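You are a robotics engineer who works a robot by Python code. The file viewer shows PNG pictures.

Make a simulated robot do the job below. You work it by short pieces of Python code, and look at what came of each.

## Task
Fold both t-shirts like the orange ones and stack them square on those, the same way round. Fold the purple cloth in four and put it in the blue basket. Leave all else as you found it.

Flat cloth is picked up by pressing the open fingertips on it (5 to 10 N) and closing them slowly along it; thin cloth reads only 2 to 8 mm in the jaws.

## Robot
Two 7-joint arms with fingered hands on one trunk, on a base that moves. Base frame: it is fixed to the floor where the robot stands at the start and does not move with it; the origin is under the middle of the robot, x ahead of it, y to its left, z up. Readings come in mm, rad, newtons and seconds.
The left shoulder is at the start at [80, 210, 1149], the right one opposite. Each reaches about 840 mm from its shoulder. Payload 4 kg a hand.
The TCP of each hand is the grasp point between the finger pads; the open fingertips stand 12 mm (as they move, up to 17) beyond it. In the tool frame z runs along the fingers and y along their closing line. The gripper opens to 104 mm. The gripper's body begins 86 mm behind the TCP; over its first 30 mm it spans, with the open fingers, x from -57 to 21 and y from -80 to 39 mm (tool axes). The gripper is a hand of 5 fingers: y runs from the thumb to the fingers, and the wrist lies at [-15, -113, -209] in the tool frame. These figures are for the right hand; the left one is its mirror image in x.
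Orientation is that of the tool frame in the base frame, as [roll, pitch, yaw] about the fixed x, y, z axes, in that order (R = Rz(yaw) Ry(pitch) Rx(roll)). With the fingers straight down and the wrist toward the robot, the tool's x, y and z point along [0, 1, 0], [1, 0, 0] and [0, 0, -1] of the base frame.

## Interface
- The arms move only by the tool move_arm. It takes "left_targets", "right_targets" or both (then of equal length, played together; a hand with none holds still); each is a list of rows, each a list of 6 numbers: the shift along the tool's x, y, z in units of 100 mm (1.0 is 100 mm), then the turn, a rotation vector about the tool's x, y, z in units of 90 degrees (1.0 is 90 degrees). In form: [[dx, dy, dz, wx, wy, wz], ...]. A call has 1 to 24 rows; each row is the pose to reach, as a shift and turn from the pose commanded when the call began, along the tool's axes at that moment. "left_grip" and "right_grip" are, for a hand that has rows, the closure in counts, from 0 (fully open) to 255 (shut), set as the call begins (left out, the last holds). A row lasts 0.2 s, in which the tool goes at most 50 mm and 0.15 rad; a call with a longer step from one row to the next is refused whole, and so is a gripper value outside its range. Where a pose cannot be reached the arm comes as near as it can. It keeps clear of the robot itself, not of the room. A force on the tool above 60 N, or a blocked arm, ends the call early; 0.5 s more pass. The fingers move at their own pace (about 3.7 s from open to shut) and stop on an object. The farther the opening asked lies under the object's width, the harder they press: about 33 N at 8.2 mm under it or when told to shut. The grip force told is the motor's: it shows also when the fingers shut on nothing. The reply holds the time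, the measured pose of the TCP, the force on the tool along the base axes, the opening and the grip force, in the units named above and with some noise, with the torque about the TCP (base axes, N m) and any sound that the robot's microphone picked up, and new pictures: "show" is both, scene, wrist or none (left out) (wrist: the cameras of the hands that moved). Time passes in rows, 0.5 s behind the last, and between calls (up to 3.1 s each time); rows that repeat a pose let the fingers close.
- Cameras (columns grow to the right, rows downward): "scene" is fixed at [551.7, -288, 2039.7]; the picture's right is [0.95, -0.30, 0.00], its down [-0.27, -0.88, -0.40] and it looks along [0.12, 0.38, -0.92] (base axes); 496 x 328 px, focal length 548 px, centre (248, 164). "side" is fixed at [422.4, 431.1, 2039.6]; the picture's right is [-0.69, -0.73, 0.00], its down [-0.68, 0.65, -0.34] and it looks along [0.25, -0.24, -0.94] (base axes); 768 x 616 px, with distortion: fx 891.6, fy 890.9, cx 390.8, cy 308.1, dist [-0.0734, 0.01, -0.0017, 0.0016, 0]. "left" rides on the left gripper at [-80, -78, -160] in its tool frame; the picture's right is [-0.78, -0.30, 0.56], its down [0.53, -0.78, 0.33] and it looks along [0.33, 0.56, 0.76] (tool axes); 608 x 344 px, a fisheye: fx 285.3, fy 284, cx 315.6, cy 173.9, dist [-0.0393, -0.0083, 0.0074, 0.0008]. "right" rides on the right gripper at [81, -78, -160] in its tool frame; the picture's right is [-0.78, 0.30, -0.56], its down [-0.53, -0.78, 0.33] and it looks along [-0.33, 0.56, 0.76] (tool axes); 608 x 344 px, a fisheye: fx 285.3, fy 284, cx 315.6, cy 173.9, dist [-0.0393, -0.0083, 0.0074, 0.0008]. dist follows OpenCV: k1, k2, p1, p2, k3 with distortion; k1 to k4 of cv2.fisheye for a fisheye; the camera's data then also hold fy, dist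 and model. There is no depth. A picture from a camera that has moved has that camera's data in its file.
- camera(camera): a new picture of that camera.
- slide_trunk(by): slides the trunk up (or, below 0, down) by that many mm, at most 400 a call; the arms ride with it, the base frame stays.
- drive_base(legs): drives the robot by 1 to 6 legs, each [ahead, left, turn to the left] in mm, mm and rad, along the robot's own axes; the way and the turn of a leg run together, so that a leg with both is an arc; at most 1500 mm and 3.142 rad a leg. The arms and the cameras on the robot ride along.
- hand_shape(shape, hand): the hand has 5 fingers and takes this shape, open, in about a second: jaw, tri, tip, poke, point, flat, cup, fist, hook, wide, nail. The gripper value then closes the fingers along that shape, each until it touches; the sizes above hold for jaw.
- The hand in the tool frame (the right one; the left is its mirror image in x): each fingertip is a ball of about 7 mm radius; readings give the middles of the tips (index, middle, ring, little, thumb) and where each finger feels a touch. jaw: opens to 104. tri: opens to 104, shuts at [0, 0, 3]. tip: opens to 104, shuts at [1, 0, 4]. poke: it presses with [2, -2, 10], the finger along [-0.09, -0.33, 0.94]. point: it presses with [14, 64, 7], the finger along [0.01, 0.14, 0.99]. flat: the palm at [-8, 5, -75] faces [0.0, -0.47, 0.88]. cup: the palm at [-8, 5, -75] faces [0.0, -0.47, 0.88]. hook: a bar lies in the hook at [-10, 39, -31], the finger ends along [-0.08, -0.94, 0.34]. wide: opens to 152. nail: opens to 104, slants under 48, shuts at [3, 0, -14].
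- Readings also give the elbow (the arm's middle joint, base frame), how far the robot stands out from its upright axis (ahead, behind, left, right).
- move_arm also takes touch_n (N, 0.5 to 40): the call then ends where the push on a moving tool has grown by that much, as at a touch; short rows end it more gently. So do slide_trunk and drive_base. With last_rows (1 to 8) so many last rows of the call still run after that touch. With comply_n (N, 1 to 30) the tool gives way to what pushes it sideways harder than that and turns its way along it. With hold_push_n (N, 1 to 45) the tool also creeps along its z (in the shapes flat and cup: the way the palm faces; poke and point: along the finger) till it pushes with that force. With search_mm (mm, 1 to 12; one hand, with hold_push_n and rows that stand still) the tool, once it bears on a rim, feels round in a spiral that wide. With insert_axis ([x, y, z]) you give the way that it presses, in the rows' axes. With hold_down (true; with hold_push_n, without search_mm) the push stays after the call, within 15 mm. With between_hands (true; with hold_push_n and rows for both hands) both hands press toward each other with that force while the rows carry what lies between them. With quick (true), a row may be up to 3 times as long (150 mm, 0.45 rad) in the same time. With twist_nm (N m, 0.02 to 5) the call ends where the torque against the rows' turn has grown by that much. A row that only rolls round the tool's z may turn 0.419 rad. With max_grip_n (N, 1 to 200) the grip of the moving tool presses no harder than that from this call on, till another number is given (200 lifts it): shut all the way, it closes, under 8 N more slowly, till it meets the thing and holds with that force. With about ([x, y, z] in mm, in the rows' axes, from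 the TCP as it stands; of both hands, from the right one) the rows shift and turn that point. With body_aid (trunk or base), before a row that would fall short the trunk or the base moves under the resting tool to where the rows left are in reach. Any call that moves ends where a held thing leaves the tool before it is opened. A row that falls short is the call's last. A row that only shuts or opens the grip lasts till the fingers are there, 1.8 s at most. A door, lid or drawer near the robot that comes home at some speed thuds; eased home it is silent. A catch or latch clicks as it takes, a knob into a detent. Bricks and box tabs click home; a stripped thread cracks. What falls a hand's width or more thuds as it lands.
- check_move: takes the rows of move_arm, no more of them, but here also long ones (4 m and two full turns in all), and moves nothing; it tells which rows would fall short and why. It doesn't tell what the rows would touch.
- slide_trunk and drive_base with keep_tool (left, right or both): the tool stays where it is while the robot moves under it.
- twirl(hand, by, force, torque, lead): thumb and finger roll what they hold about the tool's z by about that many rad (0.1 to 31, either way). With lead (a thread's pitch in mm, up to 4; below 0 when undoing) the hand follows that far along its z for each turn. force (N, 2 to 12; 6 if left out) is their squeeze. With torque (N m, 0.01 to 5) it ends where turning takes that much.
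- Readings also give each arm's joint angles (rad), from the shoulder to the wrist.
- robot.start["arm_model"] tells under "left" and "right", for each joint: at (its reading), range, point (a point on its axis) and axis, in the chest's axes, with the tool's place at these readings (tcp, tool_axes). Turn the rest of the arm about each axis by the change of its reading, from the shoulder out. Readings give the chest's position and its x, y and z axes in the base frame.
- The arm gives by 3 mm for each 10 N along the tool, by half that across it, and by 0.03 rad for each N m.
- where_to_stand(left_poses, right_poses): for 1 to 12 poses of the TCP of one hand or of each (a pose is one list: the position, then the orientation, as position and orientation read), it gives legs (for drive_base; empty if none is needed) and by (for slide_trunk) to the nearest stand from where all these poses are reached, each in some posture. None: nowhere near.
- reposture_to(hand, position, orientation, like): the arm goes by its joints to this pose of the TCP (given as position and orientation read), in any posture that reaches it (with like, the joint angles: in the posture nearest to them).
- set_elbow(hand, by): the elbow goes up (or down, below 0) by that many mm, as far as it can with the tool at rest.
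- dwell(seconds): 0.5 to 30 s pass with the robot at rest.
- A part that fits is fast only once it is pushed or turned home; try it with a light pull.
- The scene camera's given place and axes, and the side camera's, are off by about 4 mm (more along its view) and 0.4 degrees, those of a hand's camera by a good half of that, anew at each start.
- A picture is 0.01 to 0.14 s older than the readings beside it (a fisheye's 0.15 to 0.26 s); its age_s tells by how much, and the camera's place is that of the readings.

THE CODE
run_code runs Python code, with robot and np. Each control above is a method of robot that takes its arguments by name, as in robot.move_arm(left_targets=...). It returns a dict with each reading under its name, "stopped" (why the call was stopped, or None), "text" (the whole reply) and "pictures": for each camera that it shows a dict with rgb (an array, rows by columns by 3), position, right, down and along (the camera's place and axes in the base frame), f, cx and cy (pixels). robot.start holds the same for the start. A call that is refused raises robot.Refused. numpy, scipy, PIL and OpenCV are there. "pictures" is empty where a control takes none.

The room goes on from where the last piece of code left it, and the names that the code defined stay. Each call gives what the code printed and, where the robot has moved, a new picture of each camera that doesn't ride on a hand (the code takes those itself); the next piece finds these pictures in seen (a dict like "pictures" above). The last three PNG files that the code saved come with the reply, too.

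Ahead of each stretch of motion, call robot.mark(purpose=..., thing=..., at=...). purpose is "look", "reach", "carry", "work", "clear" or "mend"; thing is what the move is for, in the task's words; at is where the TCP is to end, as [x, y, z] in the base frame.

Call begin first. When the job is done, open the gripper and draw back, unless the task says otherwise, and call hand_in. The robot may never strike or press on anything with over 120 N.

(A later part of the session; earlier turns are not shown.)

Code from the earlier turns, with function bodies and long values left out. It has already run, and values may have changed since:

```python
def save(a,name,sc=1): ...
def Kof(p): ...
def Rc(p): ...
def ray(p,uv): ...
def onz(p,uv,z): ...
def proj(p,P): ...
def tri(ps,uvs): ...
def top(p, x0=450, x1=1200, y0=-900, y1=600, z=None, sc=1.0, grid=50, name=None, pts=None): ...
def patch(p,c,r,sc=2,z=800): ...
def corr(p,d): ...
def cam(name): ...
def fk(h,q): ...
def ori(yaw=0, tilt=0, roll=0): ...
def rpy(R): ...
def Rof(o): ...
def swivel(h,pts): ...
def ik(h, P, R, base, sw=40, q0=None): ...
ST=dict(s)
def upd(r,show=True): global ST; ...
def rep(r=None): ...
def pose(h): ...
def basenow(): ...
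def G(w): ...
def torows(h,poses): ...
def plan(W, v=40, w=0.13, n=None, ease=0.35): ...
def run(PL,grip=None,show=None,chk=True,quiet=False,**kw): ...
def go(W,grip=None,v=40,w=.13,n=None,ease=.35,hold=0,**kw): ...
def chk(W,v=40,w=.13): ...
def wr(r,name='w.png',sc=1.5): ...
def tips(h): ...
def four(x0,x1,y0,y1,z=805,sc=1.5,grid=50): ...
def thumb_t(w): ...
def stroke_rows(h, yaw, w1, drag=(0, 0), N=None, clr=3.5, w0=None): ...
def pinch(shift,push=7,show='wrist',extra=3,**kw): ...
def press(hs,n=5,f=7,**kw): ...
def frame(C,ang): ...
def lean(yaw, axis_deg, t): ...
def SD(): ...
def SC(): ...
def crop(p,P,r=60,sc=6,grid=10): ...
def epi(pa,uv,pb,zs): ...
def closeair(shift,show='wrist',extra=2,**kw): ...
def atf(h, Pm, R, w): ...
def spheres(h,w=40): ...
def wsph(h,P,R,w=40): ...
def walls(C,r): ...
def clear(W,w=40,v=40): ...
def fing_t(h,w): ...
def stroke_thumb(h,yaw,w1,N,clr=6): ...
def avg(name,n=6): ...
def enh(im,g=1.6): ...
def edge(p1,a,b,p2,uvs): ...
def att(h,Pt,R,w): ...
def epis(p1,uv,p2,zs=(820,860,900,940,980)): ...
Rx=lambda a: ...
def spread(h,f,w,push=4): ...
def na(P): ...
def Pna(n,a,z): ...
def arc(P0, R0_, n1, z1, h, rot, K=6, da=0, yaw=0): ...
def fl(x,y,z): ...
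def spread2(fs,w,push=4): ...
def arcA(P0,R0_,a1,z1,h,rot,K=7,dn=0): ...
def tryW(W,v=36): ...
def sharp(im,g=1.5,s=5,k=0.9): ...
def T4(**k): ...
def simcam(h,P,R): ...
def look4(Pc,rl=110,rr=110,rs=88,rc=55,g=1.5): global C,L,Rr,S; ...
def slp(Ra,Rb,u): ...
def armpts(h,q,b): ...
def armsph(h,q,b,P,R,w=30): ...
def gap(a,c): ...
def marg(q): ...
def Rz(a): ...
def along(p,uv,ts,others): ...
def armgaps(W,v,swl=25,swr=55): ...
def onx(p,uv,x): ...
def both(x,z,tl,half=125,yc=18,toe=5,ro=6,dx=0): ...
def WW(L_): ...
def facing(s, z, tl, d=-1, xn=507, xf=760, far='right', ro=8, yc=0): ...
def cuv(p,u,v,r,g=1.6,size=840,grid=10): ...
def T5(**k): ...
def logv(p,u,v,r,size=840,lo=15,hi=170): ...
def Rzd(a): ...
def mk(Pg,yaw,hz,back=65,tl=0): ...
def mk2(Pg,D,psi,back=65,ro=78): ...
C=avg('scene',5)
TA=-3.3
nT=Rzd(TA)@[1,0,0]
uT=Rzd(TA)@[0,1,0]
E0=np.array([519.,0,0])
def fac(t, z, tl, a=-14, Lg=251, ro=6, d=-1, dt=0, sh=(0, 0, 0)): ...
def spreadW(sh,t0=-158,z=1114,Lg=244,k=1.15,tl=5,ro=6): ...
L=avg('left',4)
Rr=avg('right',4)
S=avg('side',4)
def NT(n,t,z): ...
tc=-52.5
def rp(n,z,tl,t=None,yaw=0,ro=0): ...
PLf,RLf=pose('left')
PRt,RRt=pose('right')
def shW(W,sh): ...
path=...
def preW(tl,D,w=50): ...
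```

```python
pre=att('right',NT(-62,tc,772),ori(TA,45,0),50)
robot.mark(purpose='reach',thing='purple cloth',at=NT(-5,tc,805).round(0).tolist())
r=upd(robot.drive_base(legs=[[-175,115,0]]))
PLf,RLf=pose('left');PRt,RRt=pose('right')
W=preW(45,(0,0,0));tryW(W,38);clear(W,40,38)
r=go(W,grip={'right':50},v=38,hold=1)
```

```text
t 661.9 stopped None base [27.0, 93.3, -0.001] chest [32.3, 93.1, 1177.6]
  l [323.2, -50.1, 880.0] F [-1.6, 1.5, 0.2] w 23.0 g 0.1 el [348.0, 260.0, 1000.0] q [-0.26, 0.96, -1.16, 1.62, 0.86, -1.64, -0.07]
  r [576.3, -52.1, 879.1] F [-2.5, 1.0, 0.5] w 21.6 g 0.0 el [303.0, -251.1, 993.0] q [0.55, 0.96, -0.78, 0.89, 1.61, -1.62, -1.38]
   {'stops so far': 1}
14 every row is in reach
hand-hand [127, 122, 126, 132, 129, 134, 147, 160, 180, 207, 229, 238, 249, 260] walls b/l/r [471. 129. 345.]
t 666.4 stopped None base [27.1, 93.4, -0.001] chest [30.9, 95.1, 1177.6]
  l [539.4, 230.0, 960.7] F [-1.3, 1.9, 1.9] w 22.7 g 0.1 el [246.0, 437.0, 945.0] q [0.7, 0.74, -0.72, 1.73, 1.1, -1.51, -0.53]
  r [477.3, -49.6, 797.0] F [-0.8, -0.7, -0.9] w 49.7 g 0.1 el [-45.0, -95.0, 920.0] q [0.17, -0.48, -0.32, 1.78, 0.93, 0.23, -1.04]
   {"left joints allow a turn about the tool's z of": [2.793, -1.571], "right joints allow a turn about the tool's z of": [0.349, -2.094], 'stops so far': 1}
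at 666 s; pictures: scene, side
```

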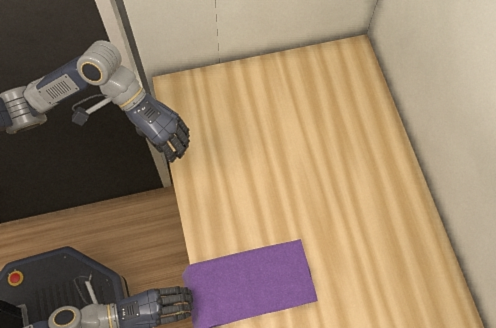

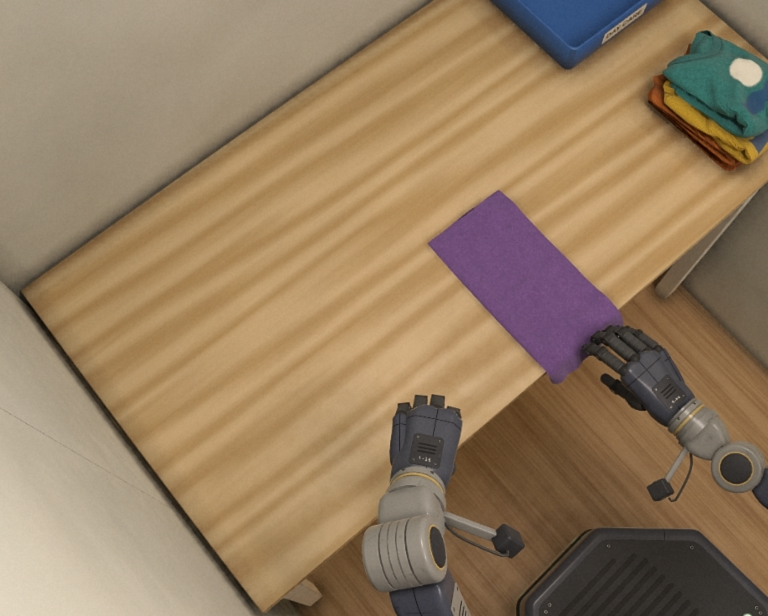

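```python
look4(NT(-15,tc,795),rl=80,rr=130,rs=70,rc=45,g=1.5)
print(tips('right').round(0))
```

```text
[[502. -45. 817.]
 [502. -62. 816.]
 [499. -79. 821.]
 [490. -94. 830.]
 [457. -49. 772.]]
at 666 s; pictures: t1.png, t2.png
```

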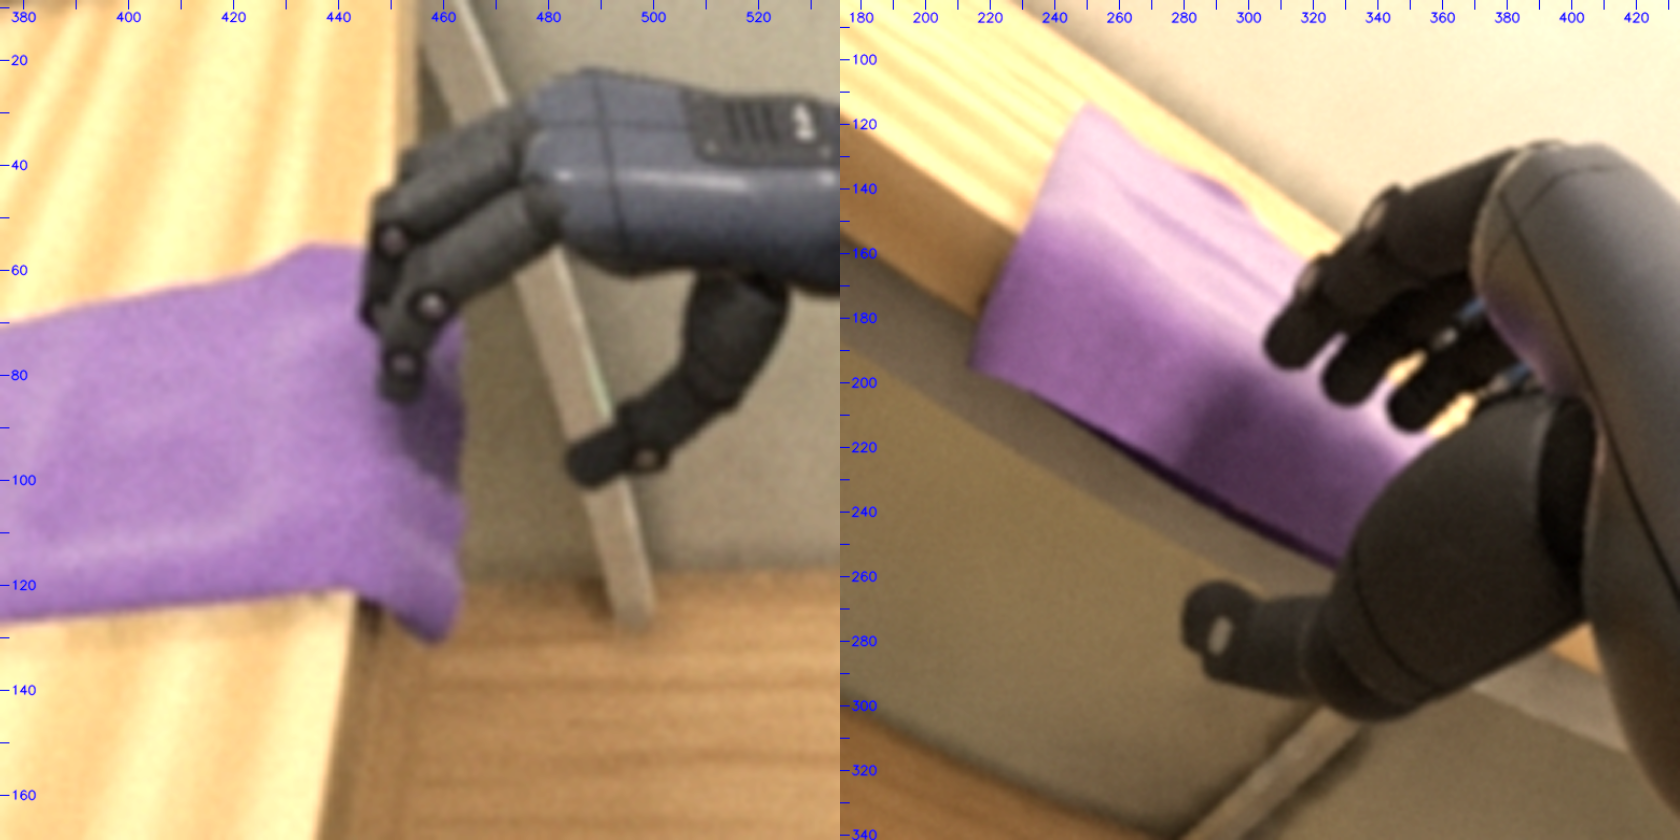

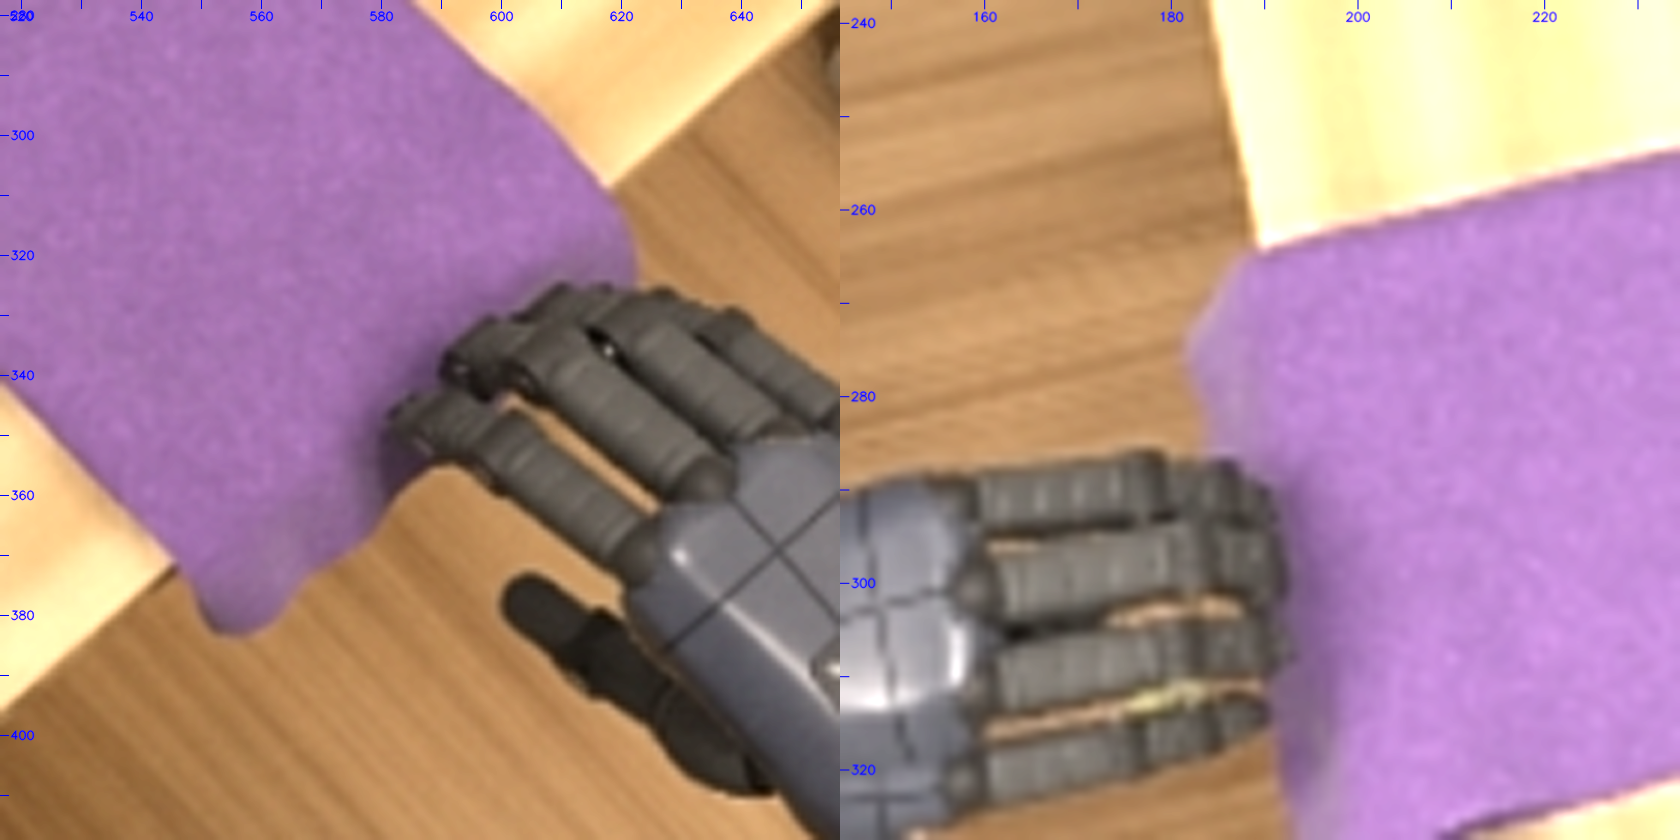

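```python
def ntz(P): P=np.atleast_2d(P)-E0;return np.c_[P@nT,P@uT,P[:,2]].round(1)
print('rim L-R',ntz(edge(L,(464,85),(464,108),Rr,[(240,208),(260,221),(280,234),(300,245),(325,258)])))
print('rim top layer',ntz(edge(L,(464,85),(464,108),Rr,[(260,218),(280,229),(300,241),(325,255)])))
print('rim C-R',ntz(edge(C,(183.5,286),(191,311),Rr,[(240,208),(260,221),(280,234),(300,245),(325,258)])))
print('rim S-R',ntz(edge(S,(568,372),(590,355),Rr,[(240,208),(260,221),(280,234),(300,245)])))
print('table edge S',ntz(onz(S,[(520,394),(544,372),(619,308),(650,281)],800)))
print('table edge C',ntz(onz(C,[(184,238),(189,263)],800)))
print('table edge L',ntz(onz(L,[(443,122),(436,165),(454,20)],800)))
print('table edge R-L',ntz(edge(L,(443,122),(436,165),Rr,[(176,118),(200,135),(228,155)])), ntz(edge(L,(443,122),(436,165),Rr,[(176,153),(200,170),(215,180)])))
print(ntz(tips('right')), [proj(L,p)[0].round(0) for p in tips('right')[[0,4]]],[proj(S,p)[0].round(0) for p in tips('right')[[0,4]]])
```

```text
rim L-R [[-23.1  -8.2 774.7]
 [-22.1 -26.1 773.5]
 [-21.  -45.1 771.9]
 [-20.2 -64.4 771.7]
 [-19.3 -90.4 771.5]]
rim top layer [[-22.9 -24.5 775.9]
 [-22.3 -42.2 776.1]
 [-21.3 -61.7 775.2]
 [-20.1 -87.9 774.3]]
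rim C-R [[-26.6  -7.5 776.2]
 [-25.1 -25.2 774.8]
 [-23.4 -44.2 773. ]
 [-21.6 -63.7 772.3]
 [-19.2 -90.5 771.5]]
rim S-R [[-20.3  -8.7 773.5]
 [-21.3 -26.3 773.2]
 [-22.3 -44.6 772.5]
 [-23.4 -62.8 773.1]]
table edge S [[  -1.4   71.5  800. ]
 [  -0.1   22.7  800. ]
 [  -1.4 -130.5  800. ]
 [  -1.4 -197.1  800. ]]
table edge C [[ -1.2  84.4 800. ]
 [ -1.6  23.9 800. ]]
table edge L [[   0.6   15.8  800. ]
 [   1.    86.3  800. ]
 [  -7.9 -256.2  800. ]]
table edge R-L [[  2.3  68.6 796.8]
 [  2.3  45.1 796.4]
 [  2.4  18.4 795.6]] [[ 13.9  55.7 769.1]
 [ 14.   30.7 768.4]
 [ 14.   15.6 768.2]]
[[-14.1 -45.5 817.2]
 [-13.1 -62.9 816.2]
 [-15.3 -80.4 820.7]
 [-23.2 -95.2 829.9]
 [-59.6 -52.5 772. ]] [array([452.,  82.]), array([486.,  97.])] [array([587., 346.]), array([605., 375.])]
at 666 s; pictures: none, as the robot has not moved
```

```python
Rp=ori(TA,45,0)
W={'right':[att('right',NT(-58,tc,762),Rp,70),att('right',NT(-40,tc,757.5),Rp,70),att('right',NT(-11,tc,757.5),Rp,70)]}
print([ntz(p) for p,_ in W['right']]);chk(W,10)
robot.mark(purpose='reach',thing='purple cloth',at=W['right'][-1][0].round(0).tolist())
r=go(W,grip={'right':70},v=9,ease=.5,hold=1)
look4(NT(-15,tc,780),rl=60,rr=100,rs=60,rc=45,g=1.6)
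print(ntz(tips('right')))
```

```text
[array([[-29. , -52.5, 793.8]]), array([[-11. , -52.5, 789.3]]), array([[ 18. , -52.5, 789.3]])]
6 every row is in reach
right fingertips at the last pose, as now bent (base frame): [[560.0, -50.0, 809.0], [559.0, -67.0, 809.0], [556.0, -83.0, 813.0], [547.0, -98.0, 822.0], [513.0, -53.0, 764.0]]
t 668.1 stopped None base [27.1, 93.4, -0.001] chest [31.3, 95.0, 1177.6]
  l [539.5, 229.8, 960.5] F [-1.3, 2.2, 1.8] w 22.7 g 0.0 el [246.0, 437.0, 945.0] q [0.7, 0.74, -0.72, 1.73, 1.1, -1.51, -0.53]
  r [534.5, -54.5, 789.0] F [-0.4, 0.4, -0.3] w 69.8 g 0.0 el [7.0, -79.0, 897.0] q [0.44, -0.31, -0.52, 1.64, 1.05, 0.16, -1.18]
   {"right joints allow a turn about the tool's z of": [2.443, -0.175], 'stops so far': 1}
[[ 51.5 -48.9 816.2]
 [ 50.6 -65.  816.3]
 [ 48.7 -82.1 819. ]
 [ 41.2 -96.5 828.1]
 [-10.5 -53.5 756.7]]
at 668 s; pictures: scene, side, t1.png, t2.png
```

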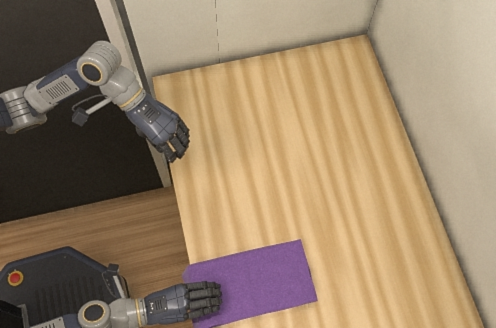

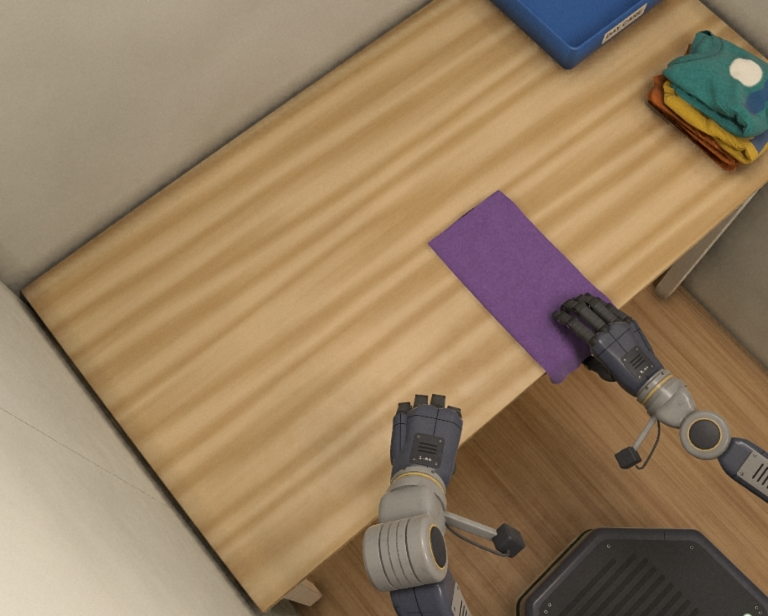

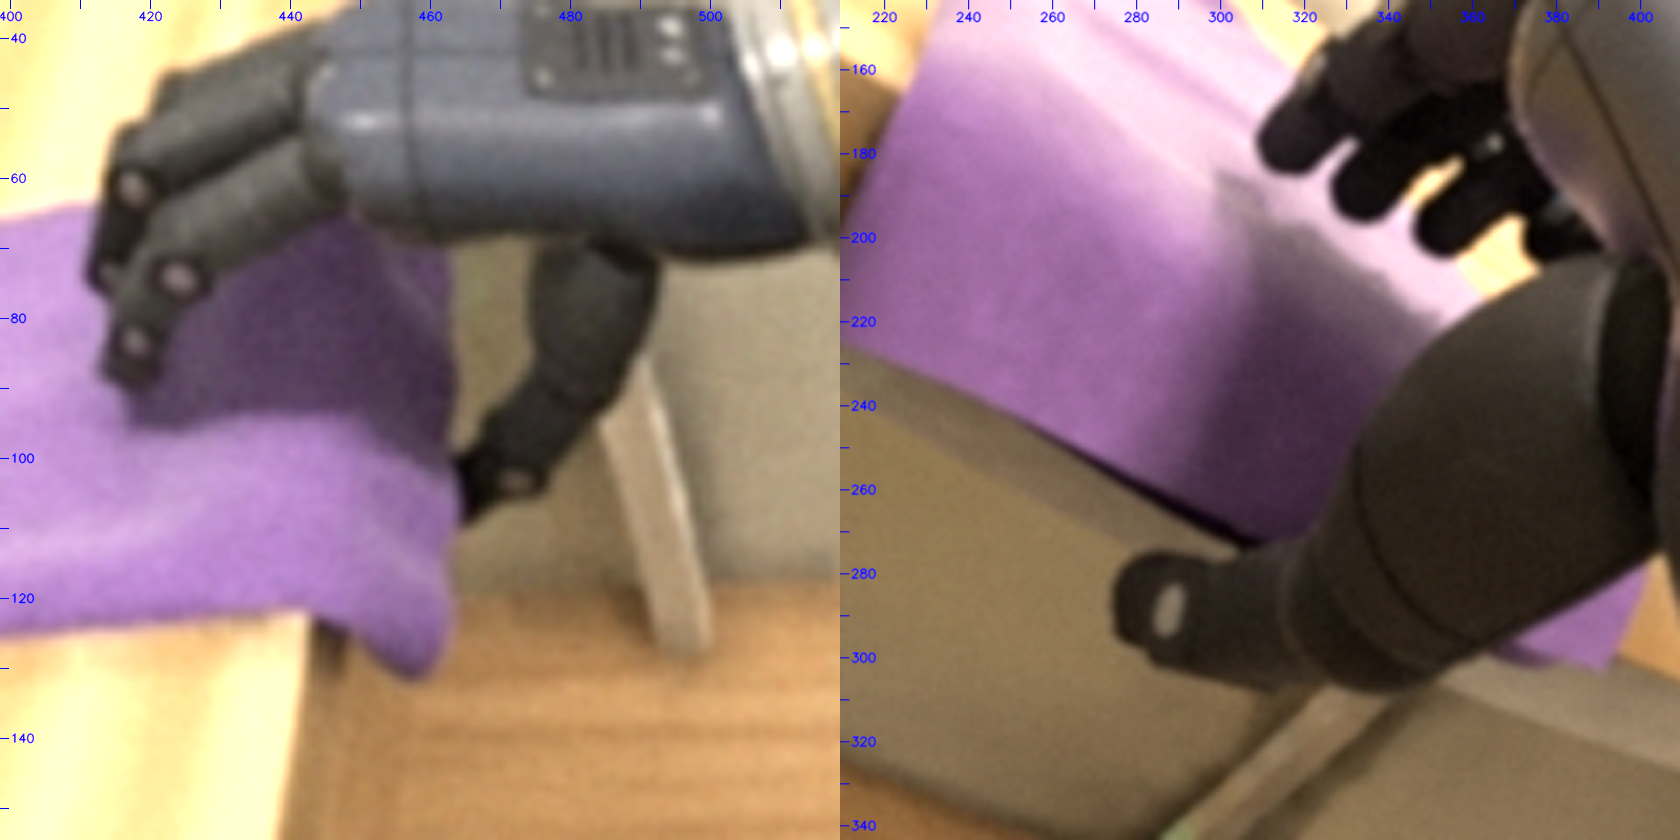

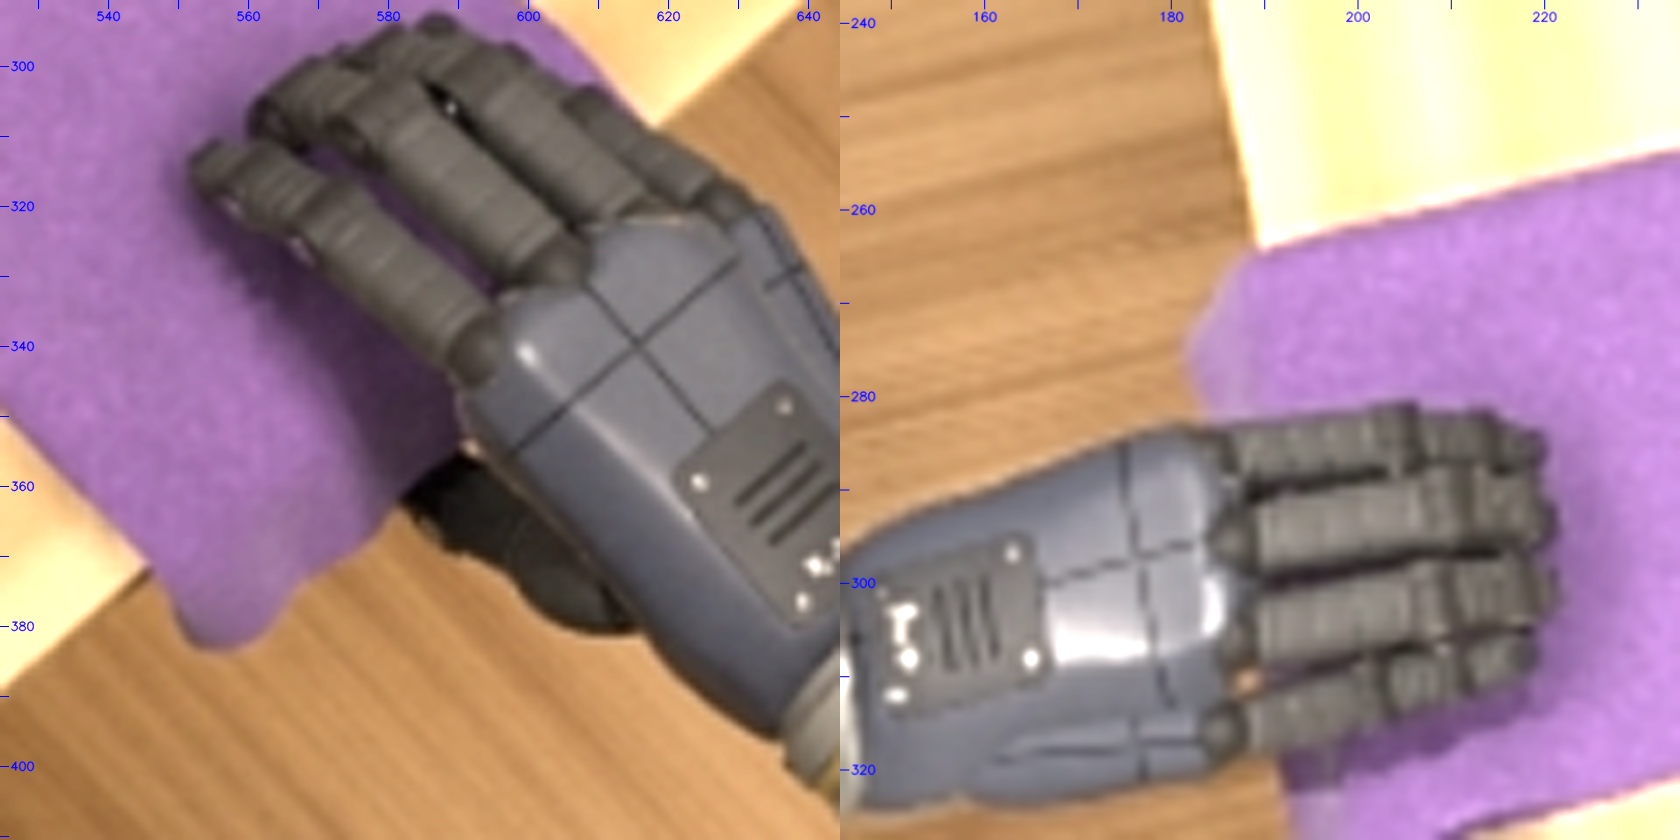

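```python
W={'right':[att('right',NT(n,tc,z),Rp,70) for n,z in[(-12,765),(-19,777),(-19,789),(-12,801)]]}
r=go(W,v=8,ease=.3,hold=1)
look4(NT(-15,tc,800),rl=60,rr=100,rs=60,rc=45,g=1.6)
print(ntz(tips('right')))
```

```text
t 670.4 stopped None base [27.1, 93.4, -0.001] chest [31.3, 95.0, 1177.8]
  l [539.6, 229.7, 960.5] F [-0.2, 2.8, 1.7] w 22.7 g 0.1 el [246.0, 437.0, 945.0] q [0.7, 0.73, -0.72, 1.73, 1.1, -1.51, -0.53]
  r [532.9, -53.3, 832.9] F [0.4, -0.2, -0.8] w 69.8 g 0.0 el [6.0, -108.0, 895.0] q [0.14, -0.28, -0.33, 1.79, 1.87, 0.25, -1.94]
   {"right joints allow a turn about the tool's z of": [5.061, 0.0], 'stops so far': 1}
[[ 49.8 -47.5 860.1]
 [ 49.1 -63.6 860.2]
 [ 47.3 -80.8 862.9]
 [ 39.9 -95.2 872. ]
 [-12.2 -52.6 800.6]]
at 670 s; pictures: scene, side, t1.png, t2.png
```

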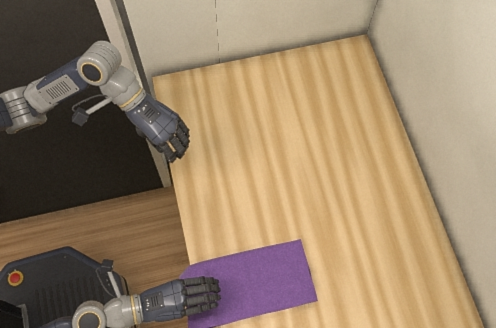

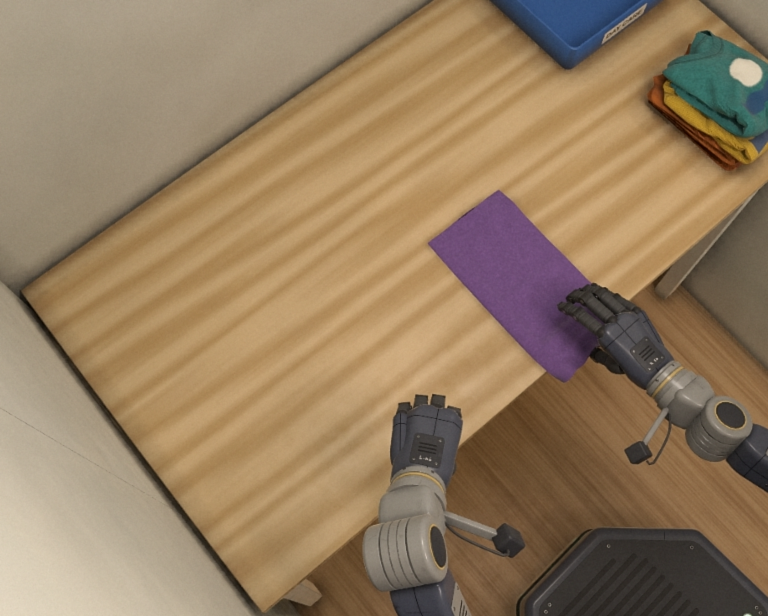

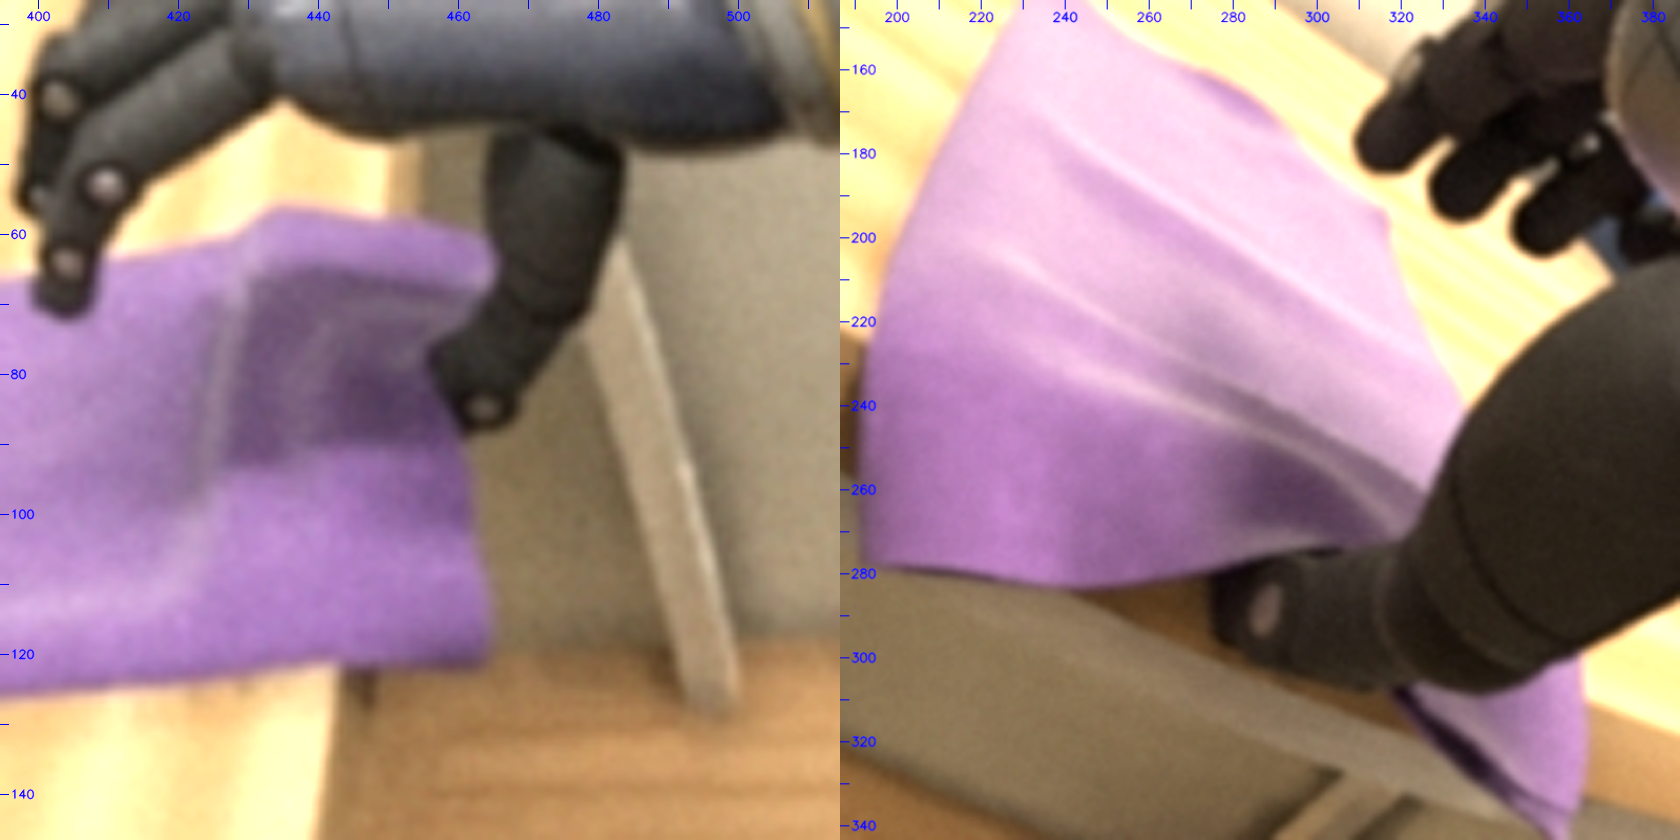

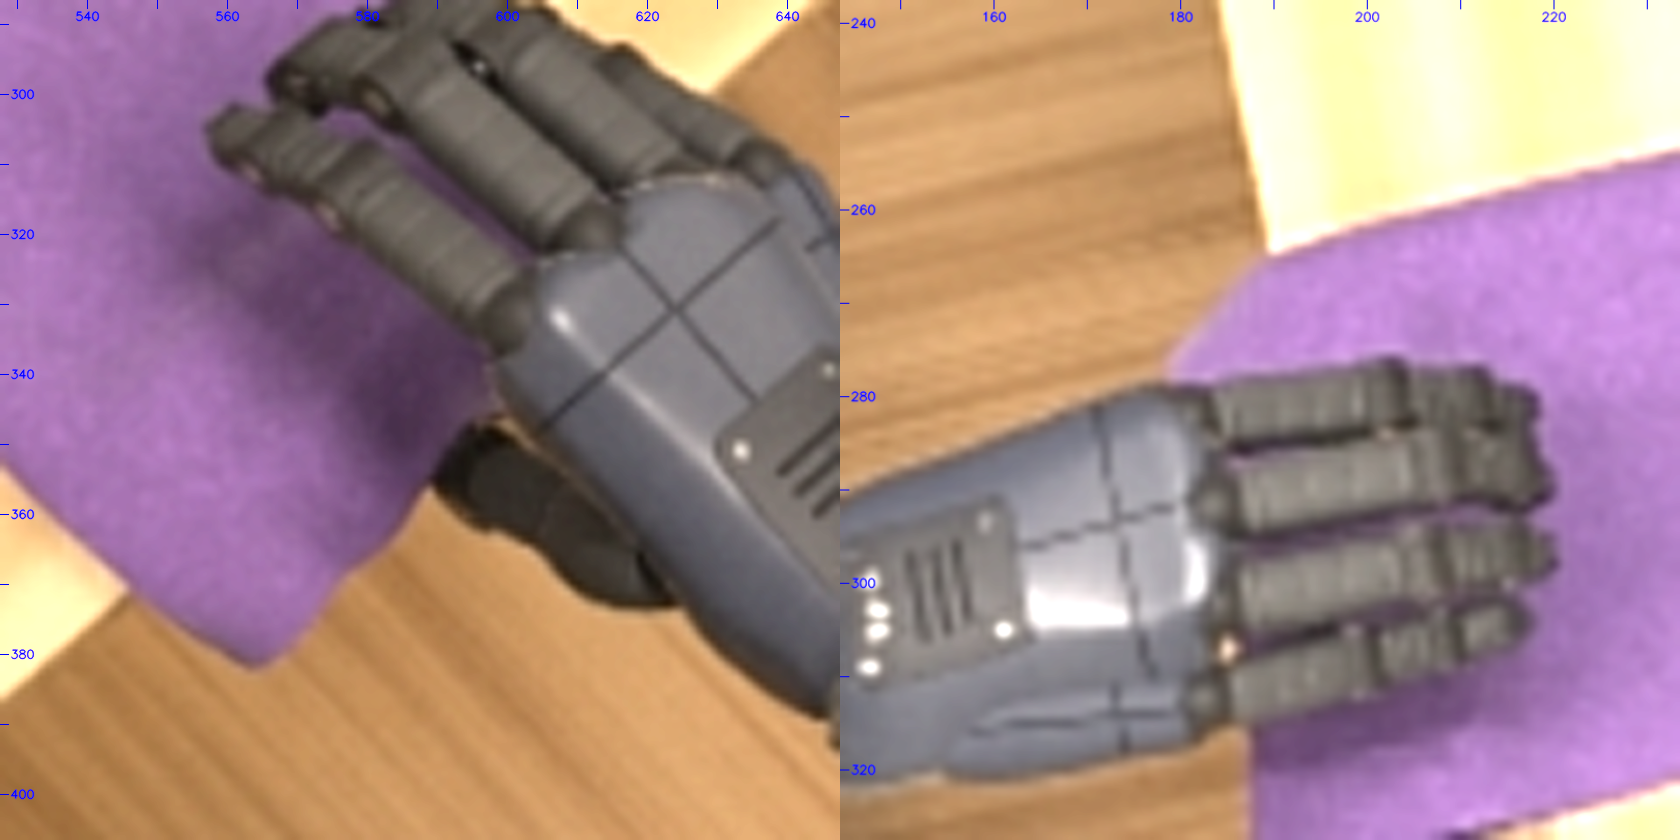

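```python
P0=att('right',NT(-12,tc,801),Rp,0)
ext=[P0,rp(-20,850,32),rp(-45,905,18),rp(-62,940,8),rp(0,920,-5),rp(50,870,-20),rp(82,828,-27),rp(125,860,-20)]
chk({'right':ext},30)
```

```text
17 right hand would fall short: row 9, 10, 11, 12, 13, 14, 15, 16, 17 (row 9: joint 5, 7 at its end (1 is at the shoulder); short by 23.0 mm and 0.07 rad; another posture of the arm reaches the last pose; with body_aid the robot looks for a place from which the rows are in reach)
right fingertips at the last pose, as now bent (base frame): [[679.0, -56.0, 843.0], [678.0, -73.0, 843.0], [679.0, -90.0, 846.0], [684.0, -105.0, 858.0], [599.0, -57.0, 872.0]]
at 670 s; pictures: scene, side
```

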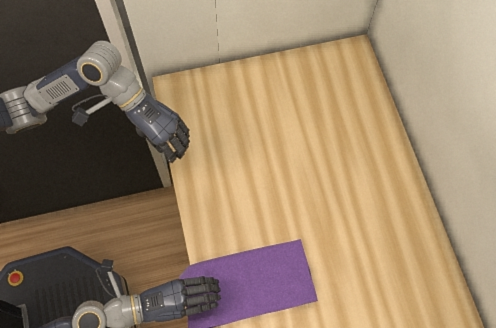

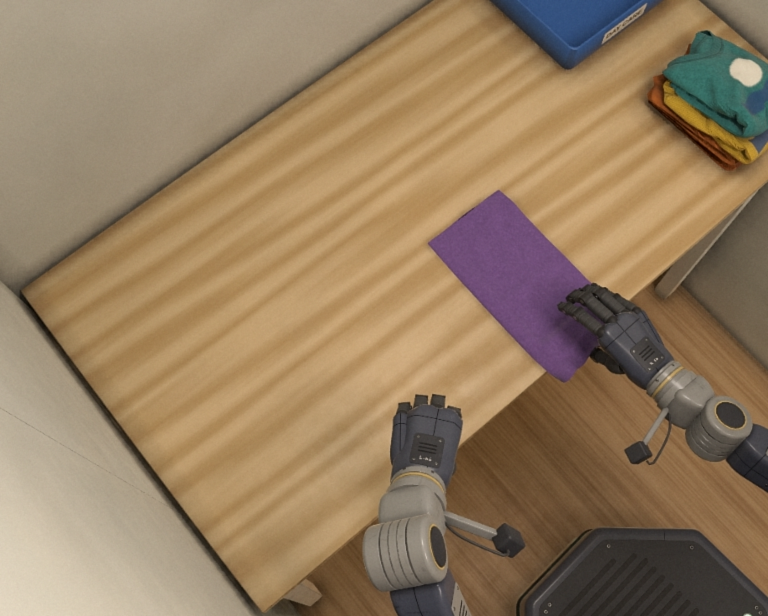

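```python
r=closeair({'right':-1},show=None,max_grip_n=16)
print(np.round(ST['right_fingertips'],0),ntz(tips('right')))
look4(NT(-15,tc,800),rl=60,rr=100,rs=60,rc=45,g=1.6)
```

```text
t 673.9 stopped None base [27.1, 93.4, -0.001] chest [30.7, 95.1, 1177.8]
  l [539.2, 229.9, 960.6] F [-0.3, 2.8, 1.7] w 22.7 g 0.0 el [246.0, 437.0, 945.0] q [0.7, 0.73, -0.72, 1.73, 1.1, -1.51, -0.53]
  r [508.4, -51.8, 810.3] F [1.0, -2.5, 3.5] w 0.0 g 15.8 el [-16.0, -108.0, 905.0] q [0.1, -0.36, -0.3, 1.77, 1.4, 0.24, -1.48]
   {"right joints allow a turn about the tool's z of": [5.061, -5.411], 'stops so far': 1}
[[  8.   2.   4.]
 [-10.   4.   5.]
 [-28.  -0.  -1.]
 [-43.   2. -12.]
 [ -0.  -9.   4.]] [[ -3.4 -44.5 809.4]
 [ -1.1 -62.8 809.7]
 [ -8.4 -80.5 810.8]
 [-14.9 -95.4 820.1]
 [-11.  -52.6 801. ]]
at 674 s; pictures: scene, side, t1.png, t2.png
```

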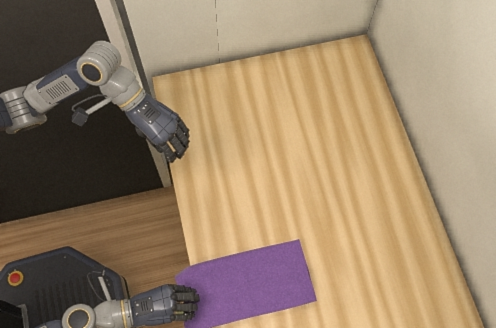

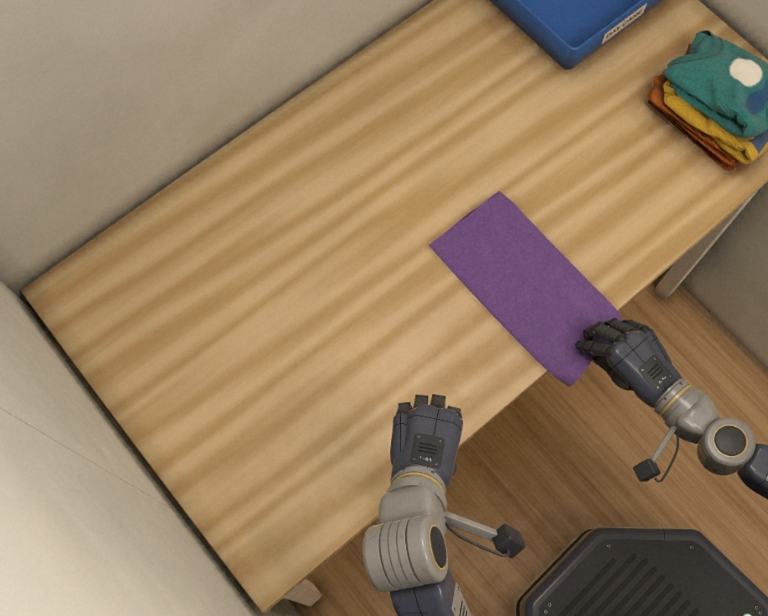

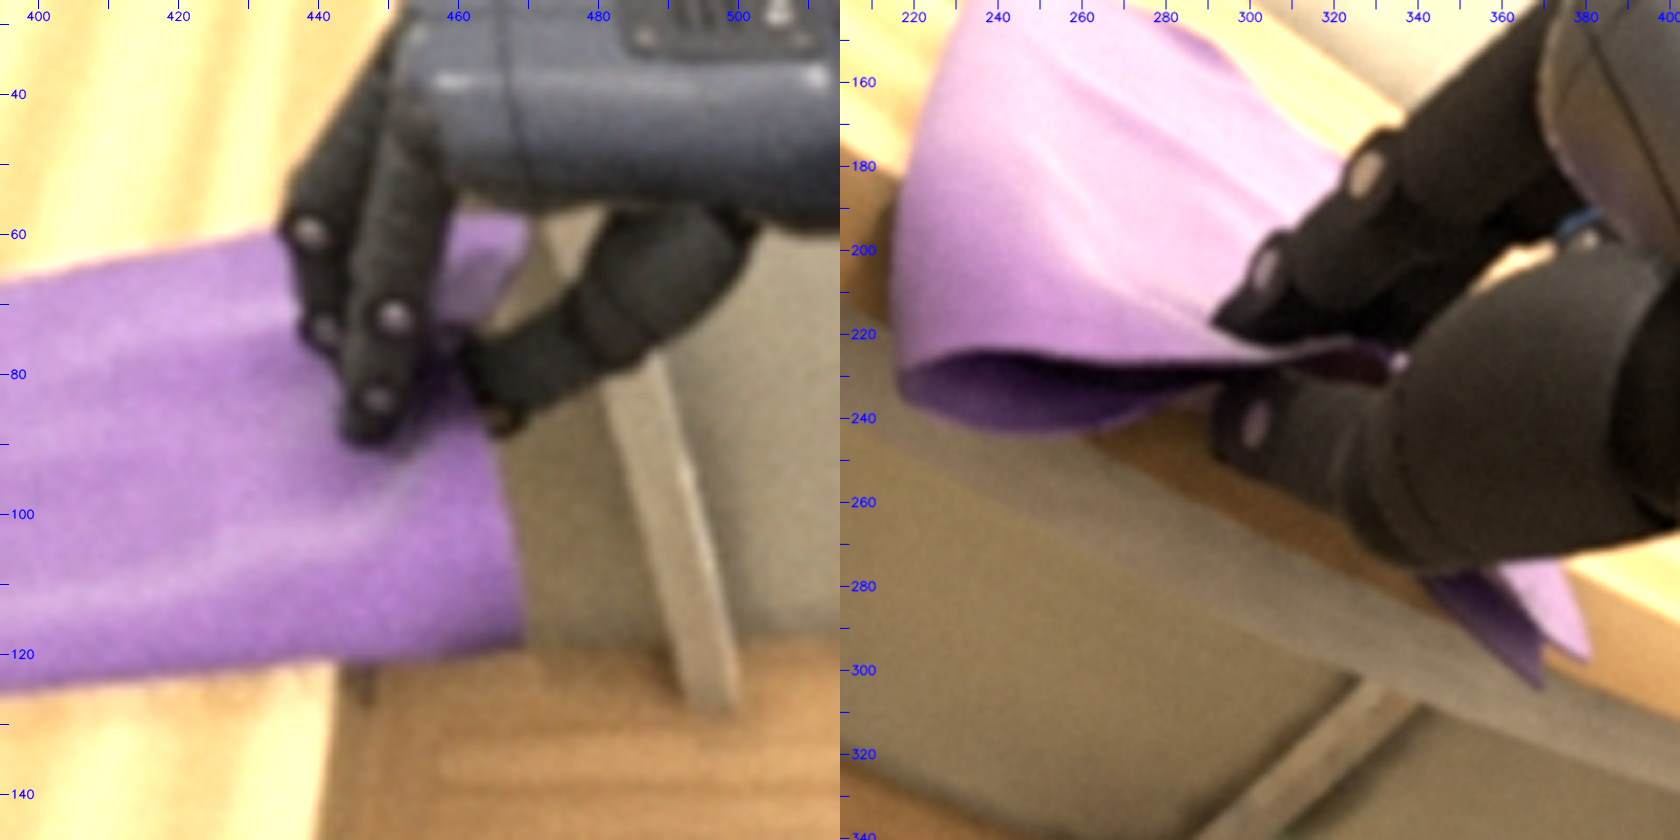

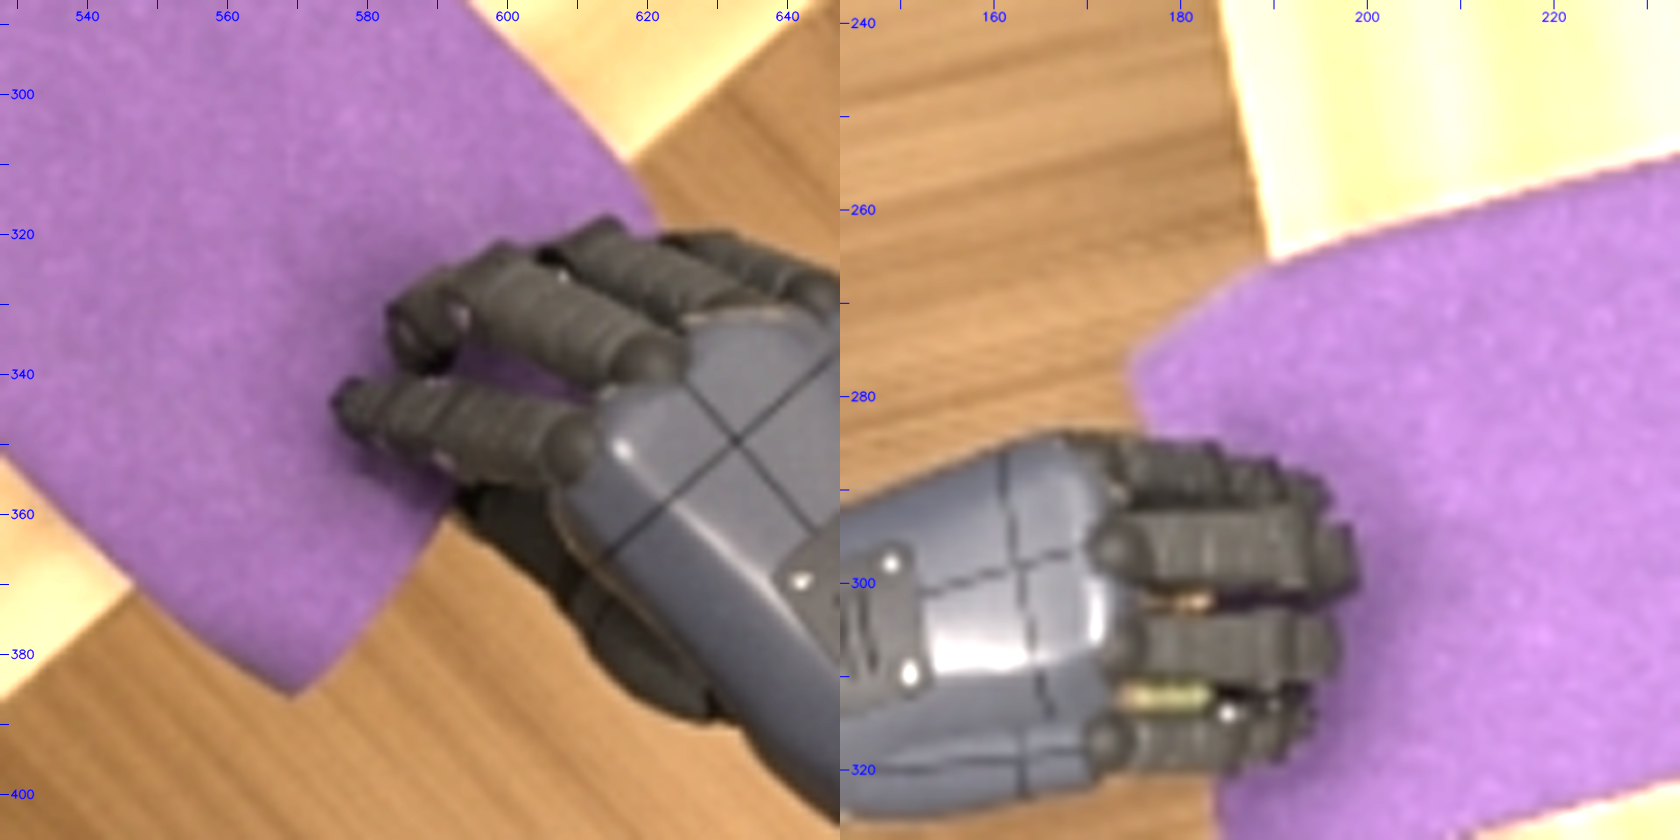

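```python
rest=[rp(-45,905,18),rp(-62,940,8),rp(0,920,-5),rp(50,870,-20),rp(82,828,-27),rp(125,860,-20)]
for yw in(5,7,9,12):
    W={'right':[rp(-9,818,46,yaw=yw),rp(-20,850,32,yaw=yw*.6)]+rest};print(yw,end=' ');tryW(W,30)
for ro in(-10,10):
    W={'right':[rp(-9,818,46,ro=ro),rp(-20,850,32,ro=ro*.6)]+rest};print('roll',ro,end=' ');tryW(W,30)
q=np.array(ST['right_joint angles']);b=basenow();o=np.array([b[0],b[1],b[3]]);PRt,RRt=pose('right')
off=PRt-(fk('right',q)[0]+o);print(off,swivel('right',fk('right',q)[2]))
for sw in(-10,-20,-30,-40):
    P,R=rp(-12,825,45);q2,e,el,sv=ik('right',P-off,R,b,sw,q);d=[]
    for u in np.linspace(0,1,7):
        p,r_,pts=fk('right',q+u*(q2-q));d.append((p+o+off-(PRt+u*(P-PRt))).round(0).tolist())
    print(sw,q2.round(2),round(e),el.round(0),d[2:5])
```

```text
5 17 right hand would fall short: row 9, 10, 11, 12, 13, 14, 15, 16, 17 (row 9: joint 5, 7 at its end (1 is at the shoulder); short by 36.0 mm and 0.105 rad; another posture of the arm reaches the last pos
7 17 right hand would fall short: row 9, 10, 11, 12, 13, 14, 15, 16, 17 (row 9: joint 5, 7 at its end (1 is at the shoulder); short by 33.0 mm and 0.105 rad; another posture of the arm reaches the last pos
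9 17 every row is in reach
12 18 every row is in reach
roll -10 19 right hand would fall short: row 10, 11, 12, 13, 14, 15, 16, 17, 18, 19 (row 10: joint 5, 7 at its end (1 is at the shoulder); short by 18.0 mm and 0.07 rad; another posture of the arm reaches the las
roll 10 19 every row is in reach
[ 4.36  1.93 -1.77] -11.648684554373016
-10 [ 0.02 -0.37 -0.25  1.83  1.63  0.28 -1.69] 0 [ -23. -120.  905.] [[0.0, -0.0, 0.0], [0.0, -0.0, 0.0], [0.0, -0.0, 0.0]]
-20 [ 0.36 -0.42 -0.46  1.83  1.52  0.14 -1.69] 0 [-28. -77. 911.] [[-1.0, -0.0, -2.0], [-1.0, -0.0, -2.0], [-1.0, 0.0, -2.0]]
-30 [ 0.62 -0.49 -0.59  1.83  0.45  0.02 -0.72] 0 [-28. -36. 921.] [[-1.0, 1.0, 5.0], [-1.0, 2.0, 6.0], [-1.0, 2.0, 5.0]]
-40 [ 0.84 -0.57 -0.67  1.83 -1.51  0.13  1.14] 0 [-21.   3. 933.] [[-0.0, -2.0, 24.0], [-1.0, 4.0, 25.0], [-2.0, 9.0, 19.0]]
at 674 s; pictures: scene, side
```

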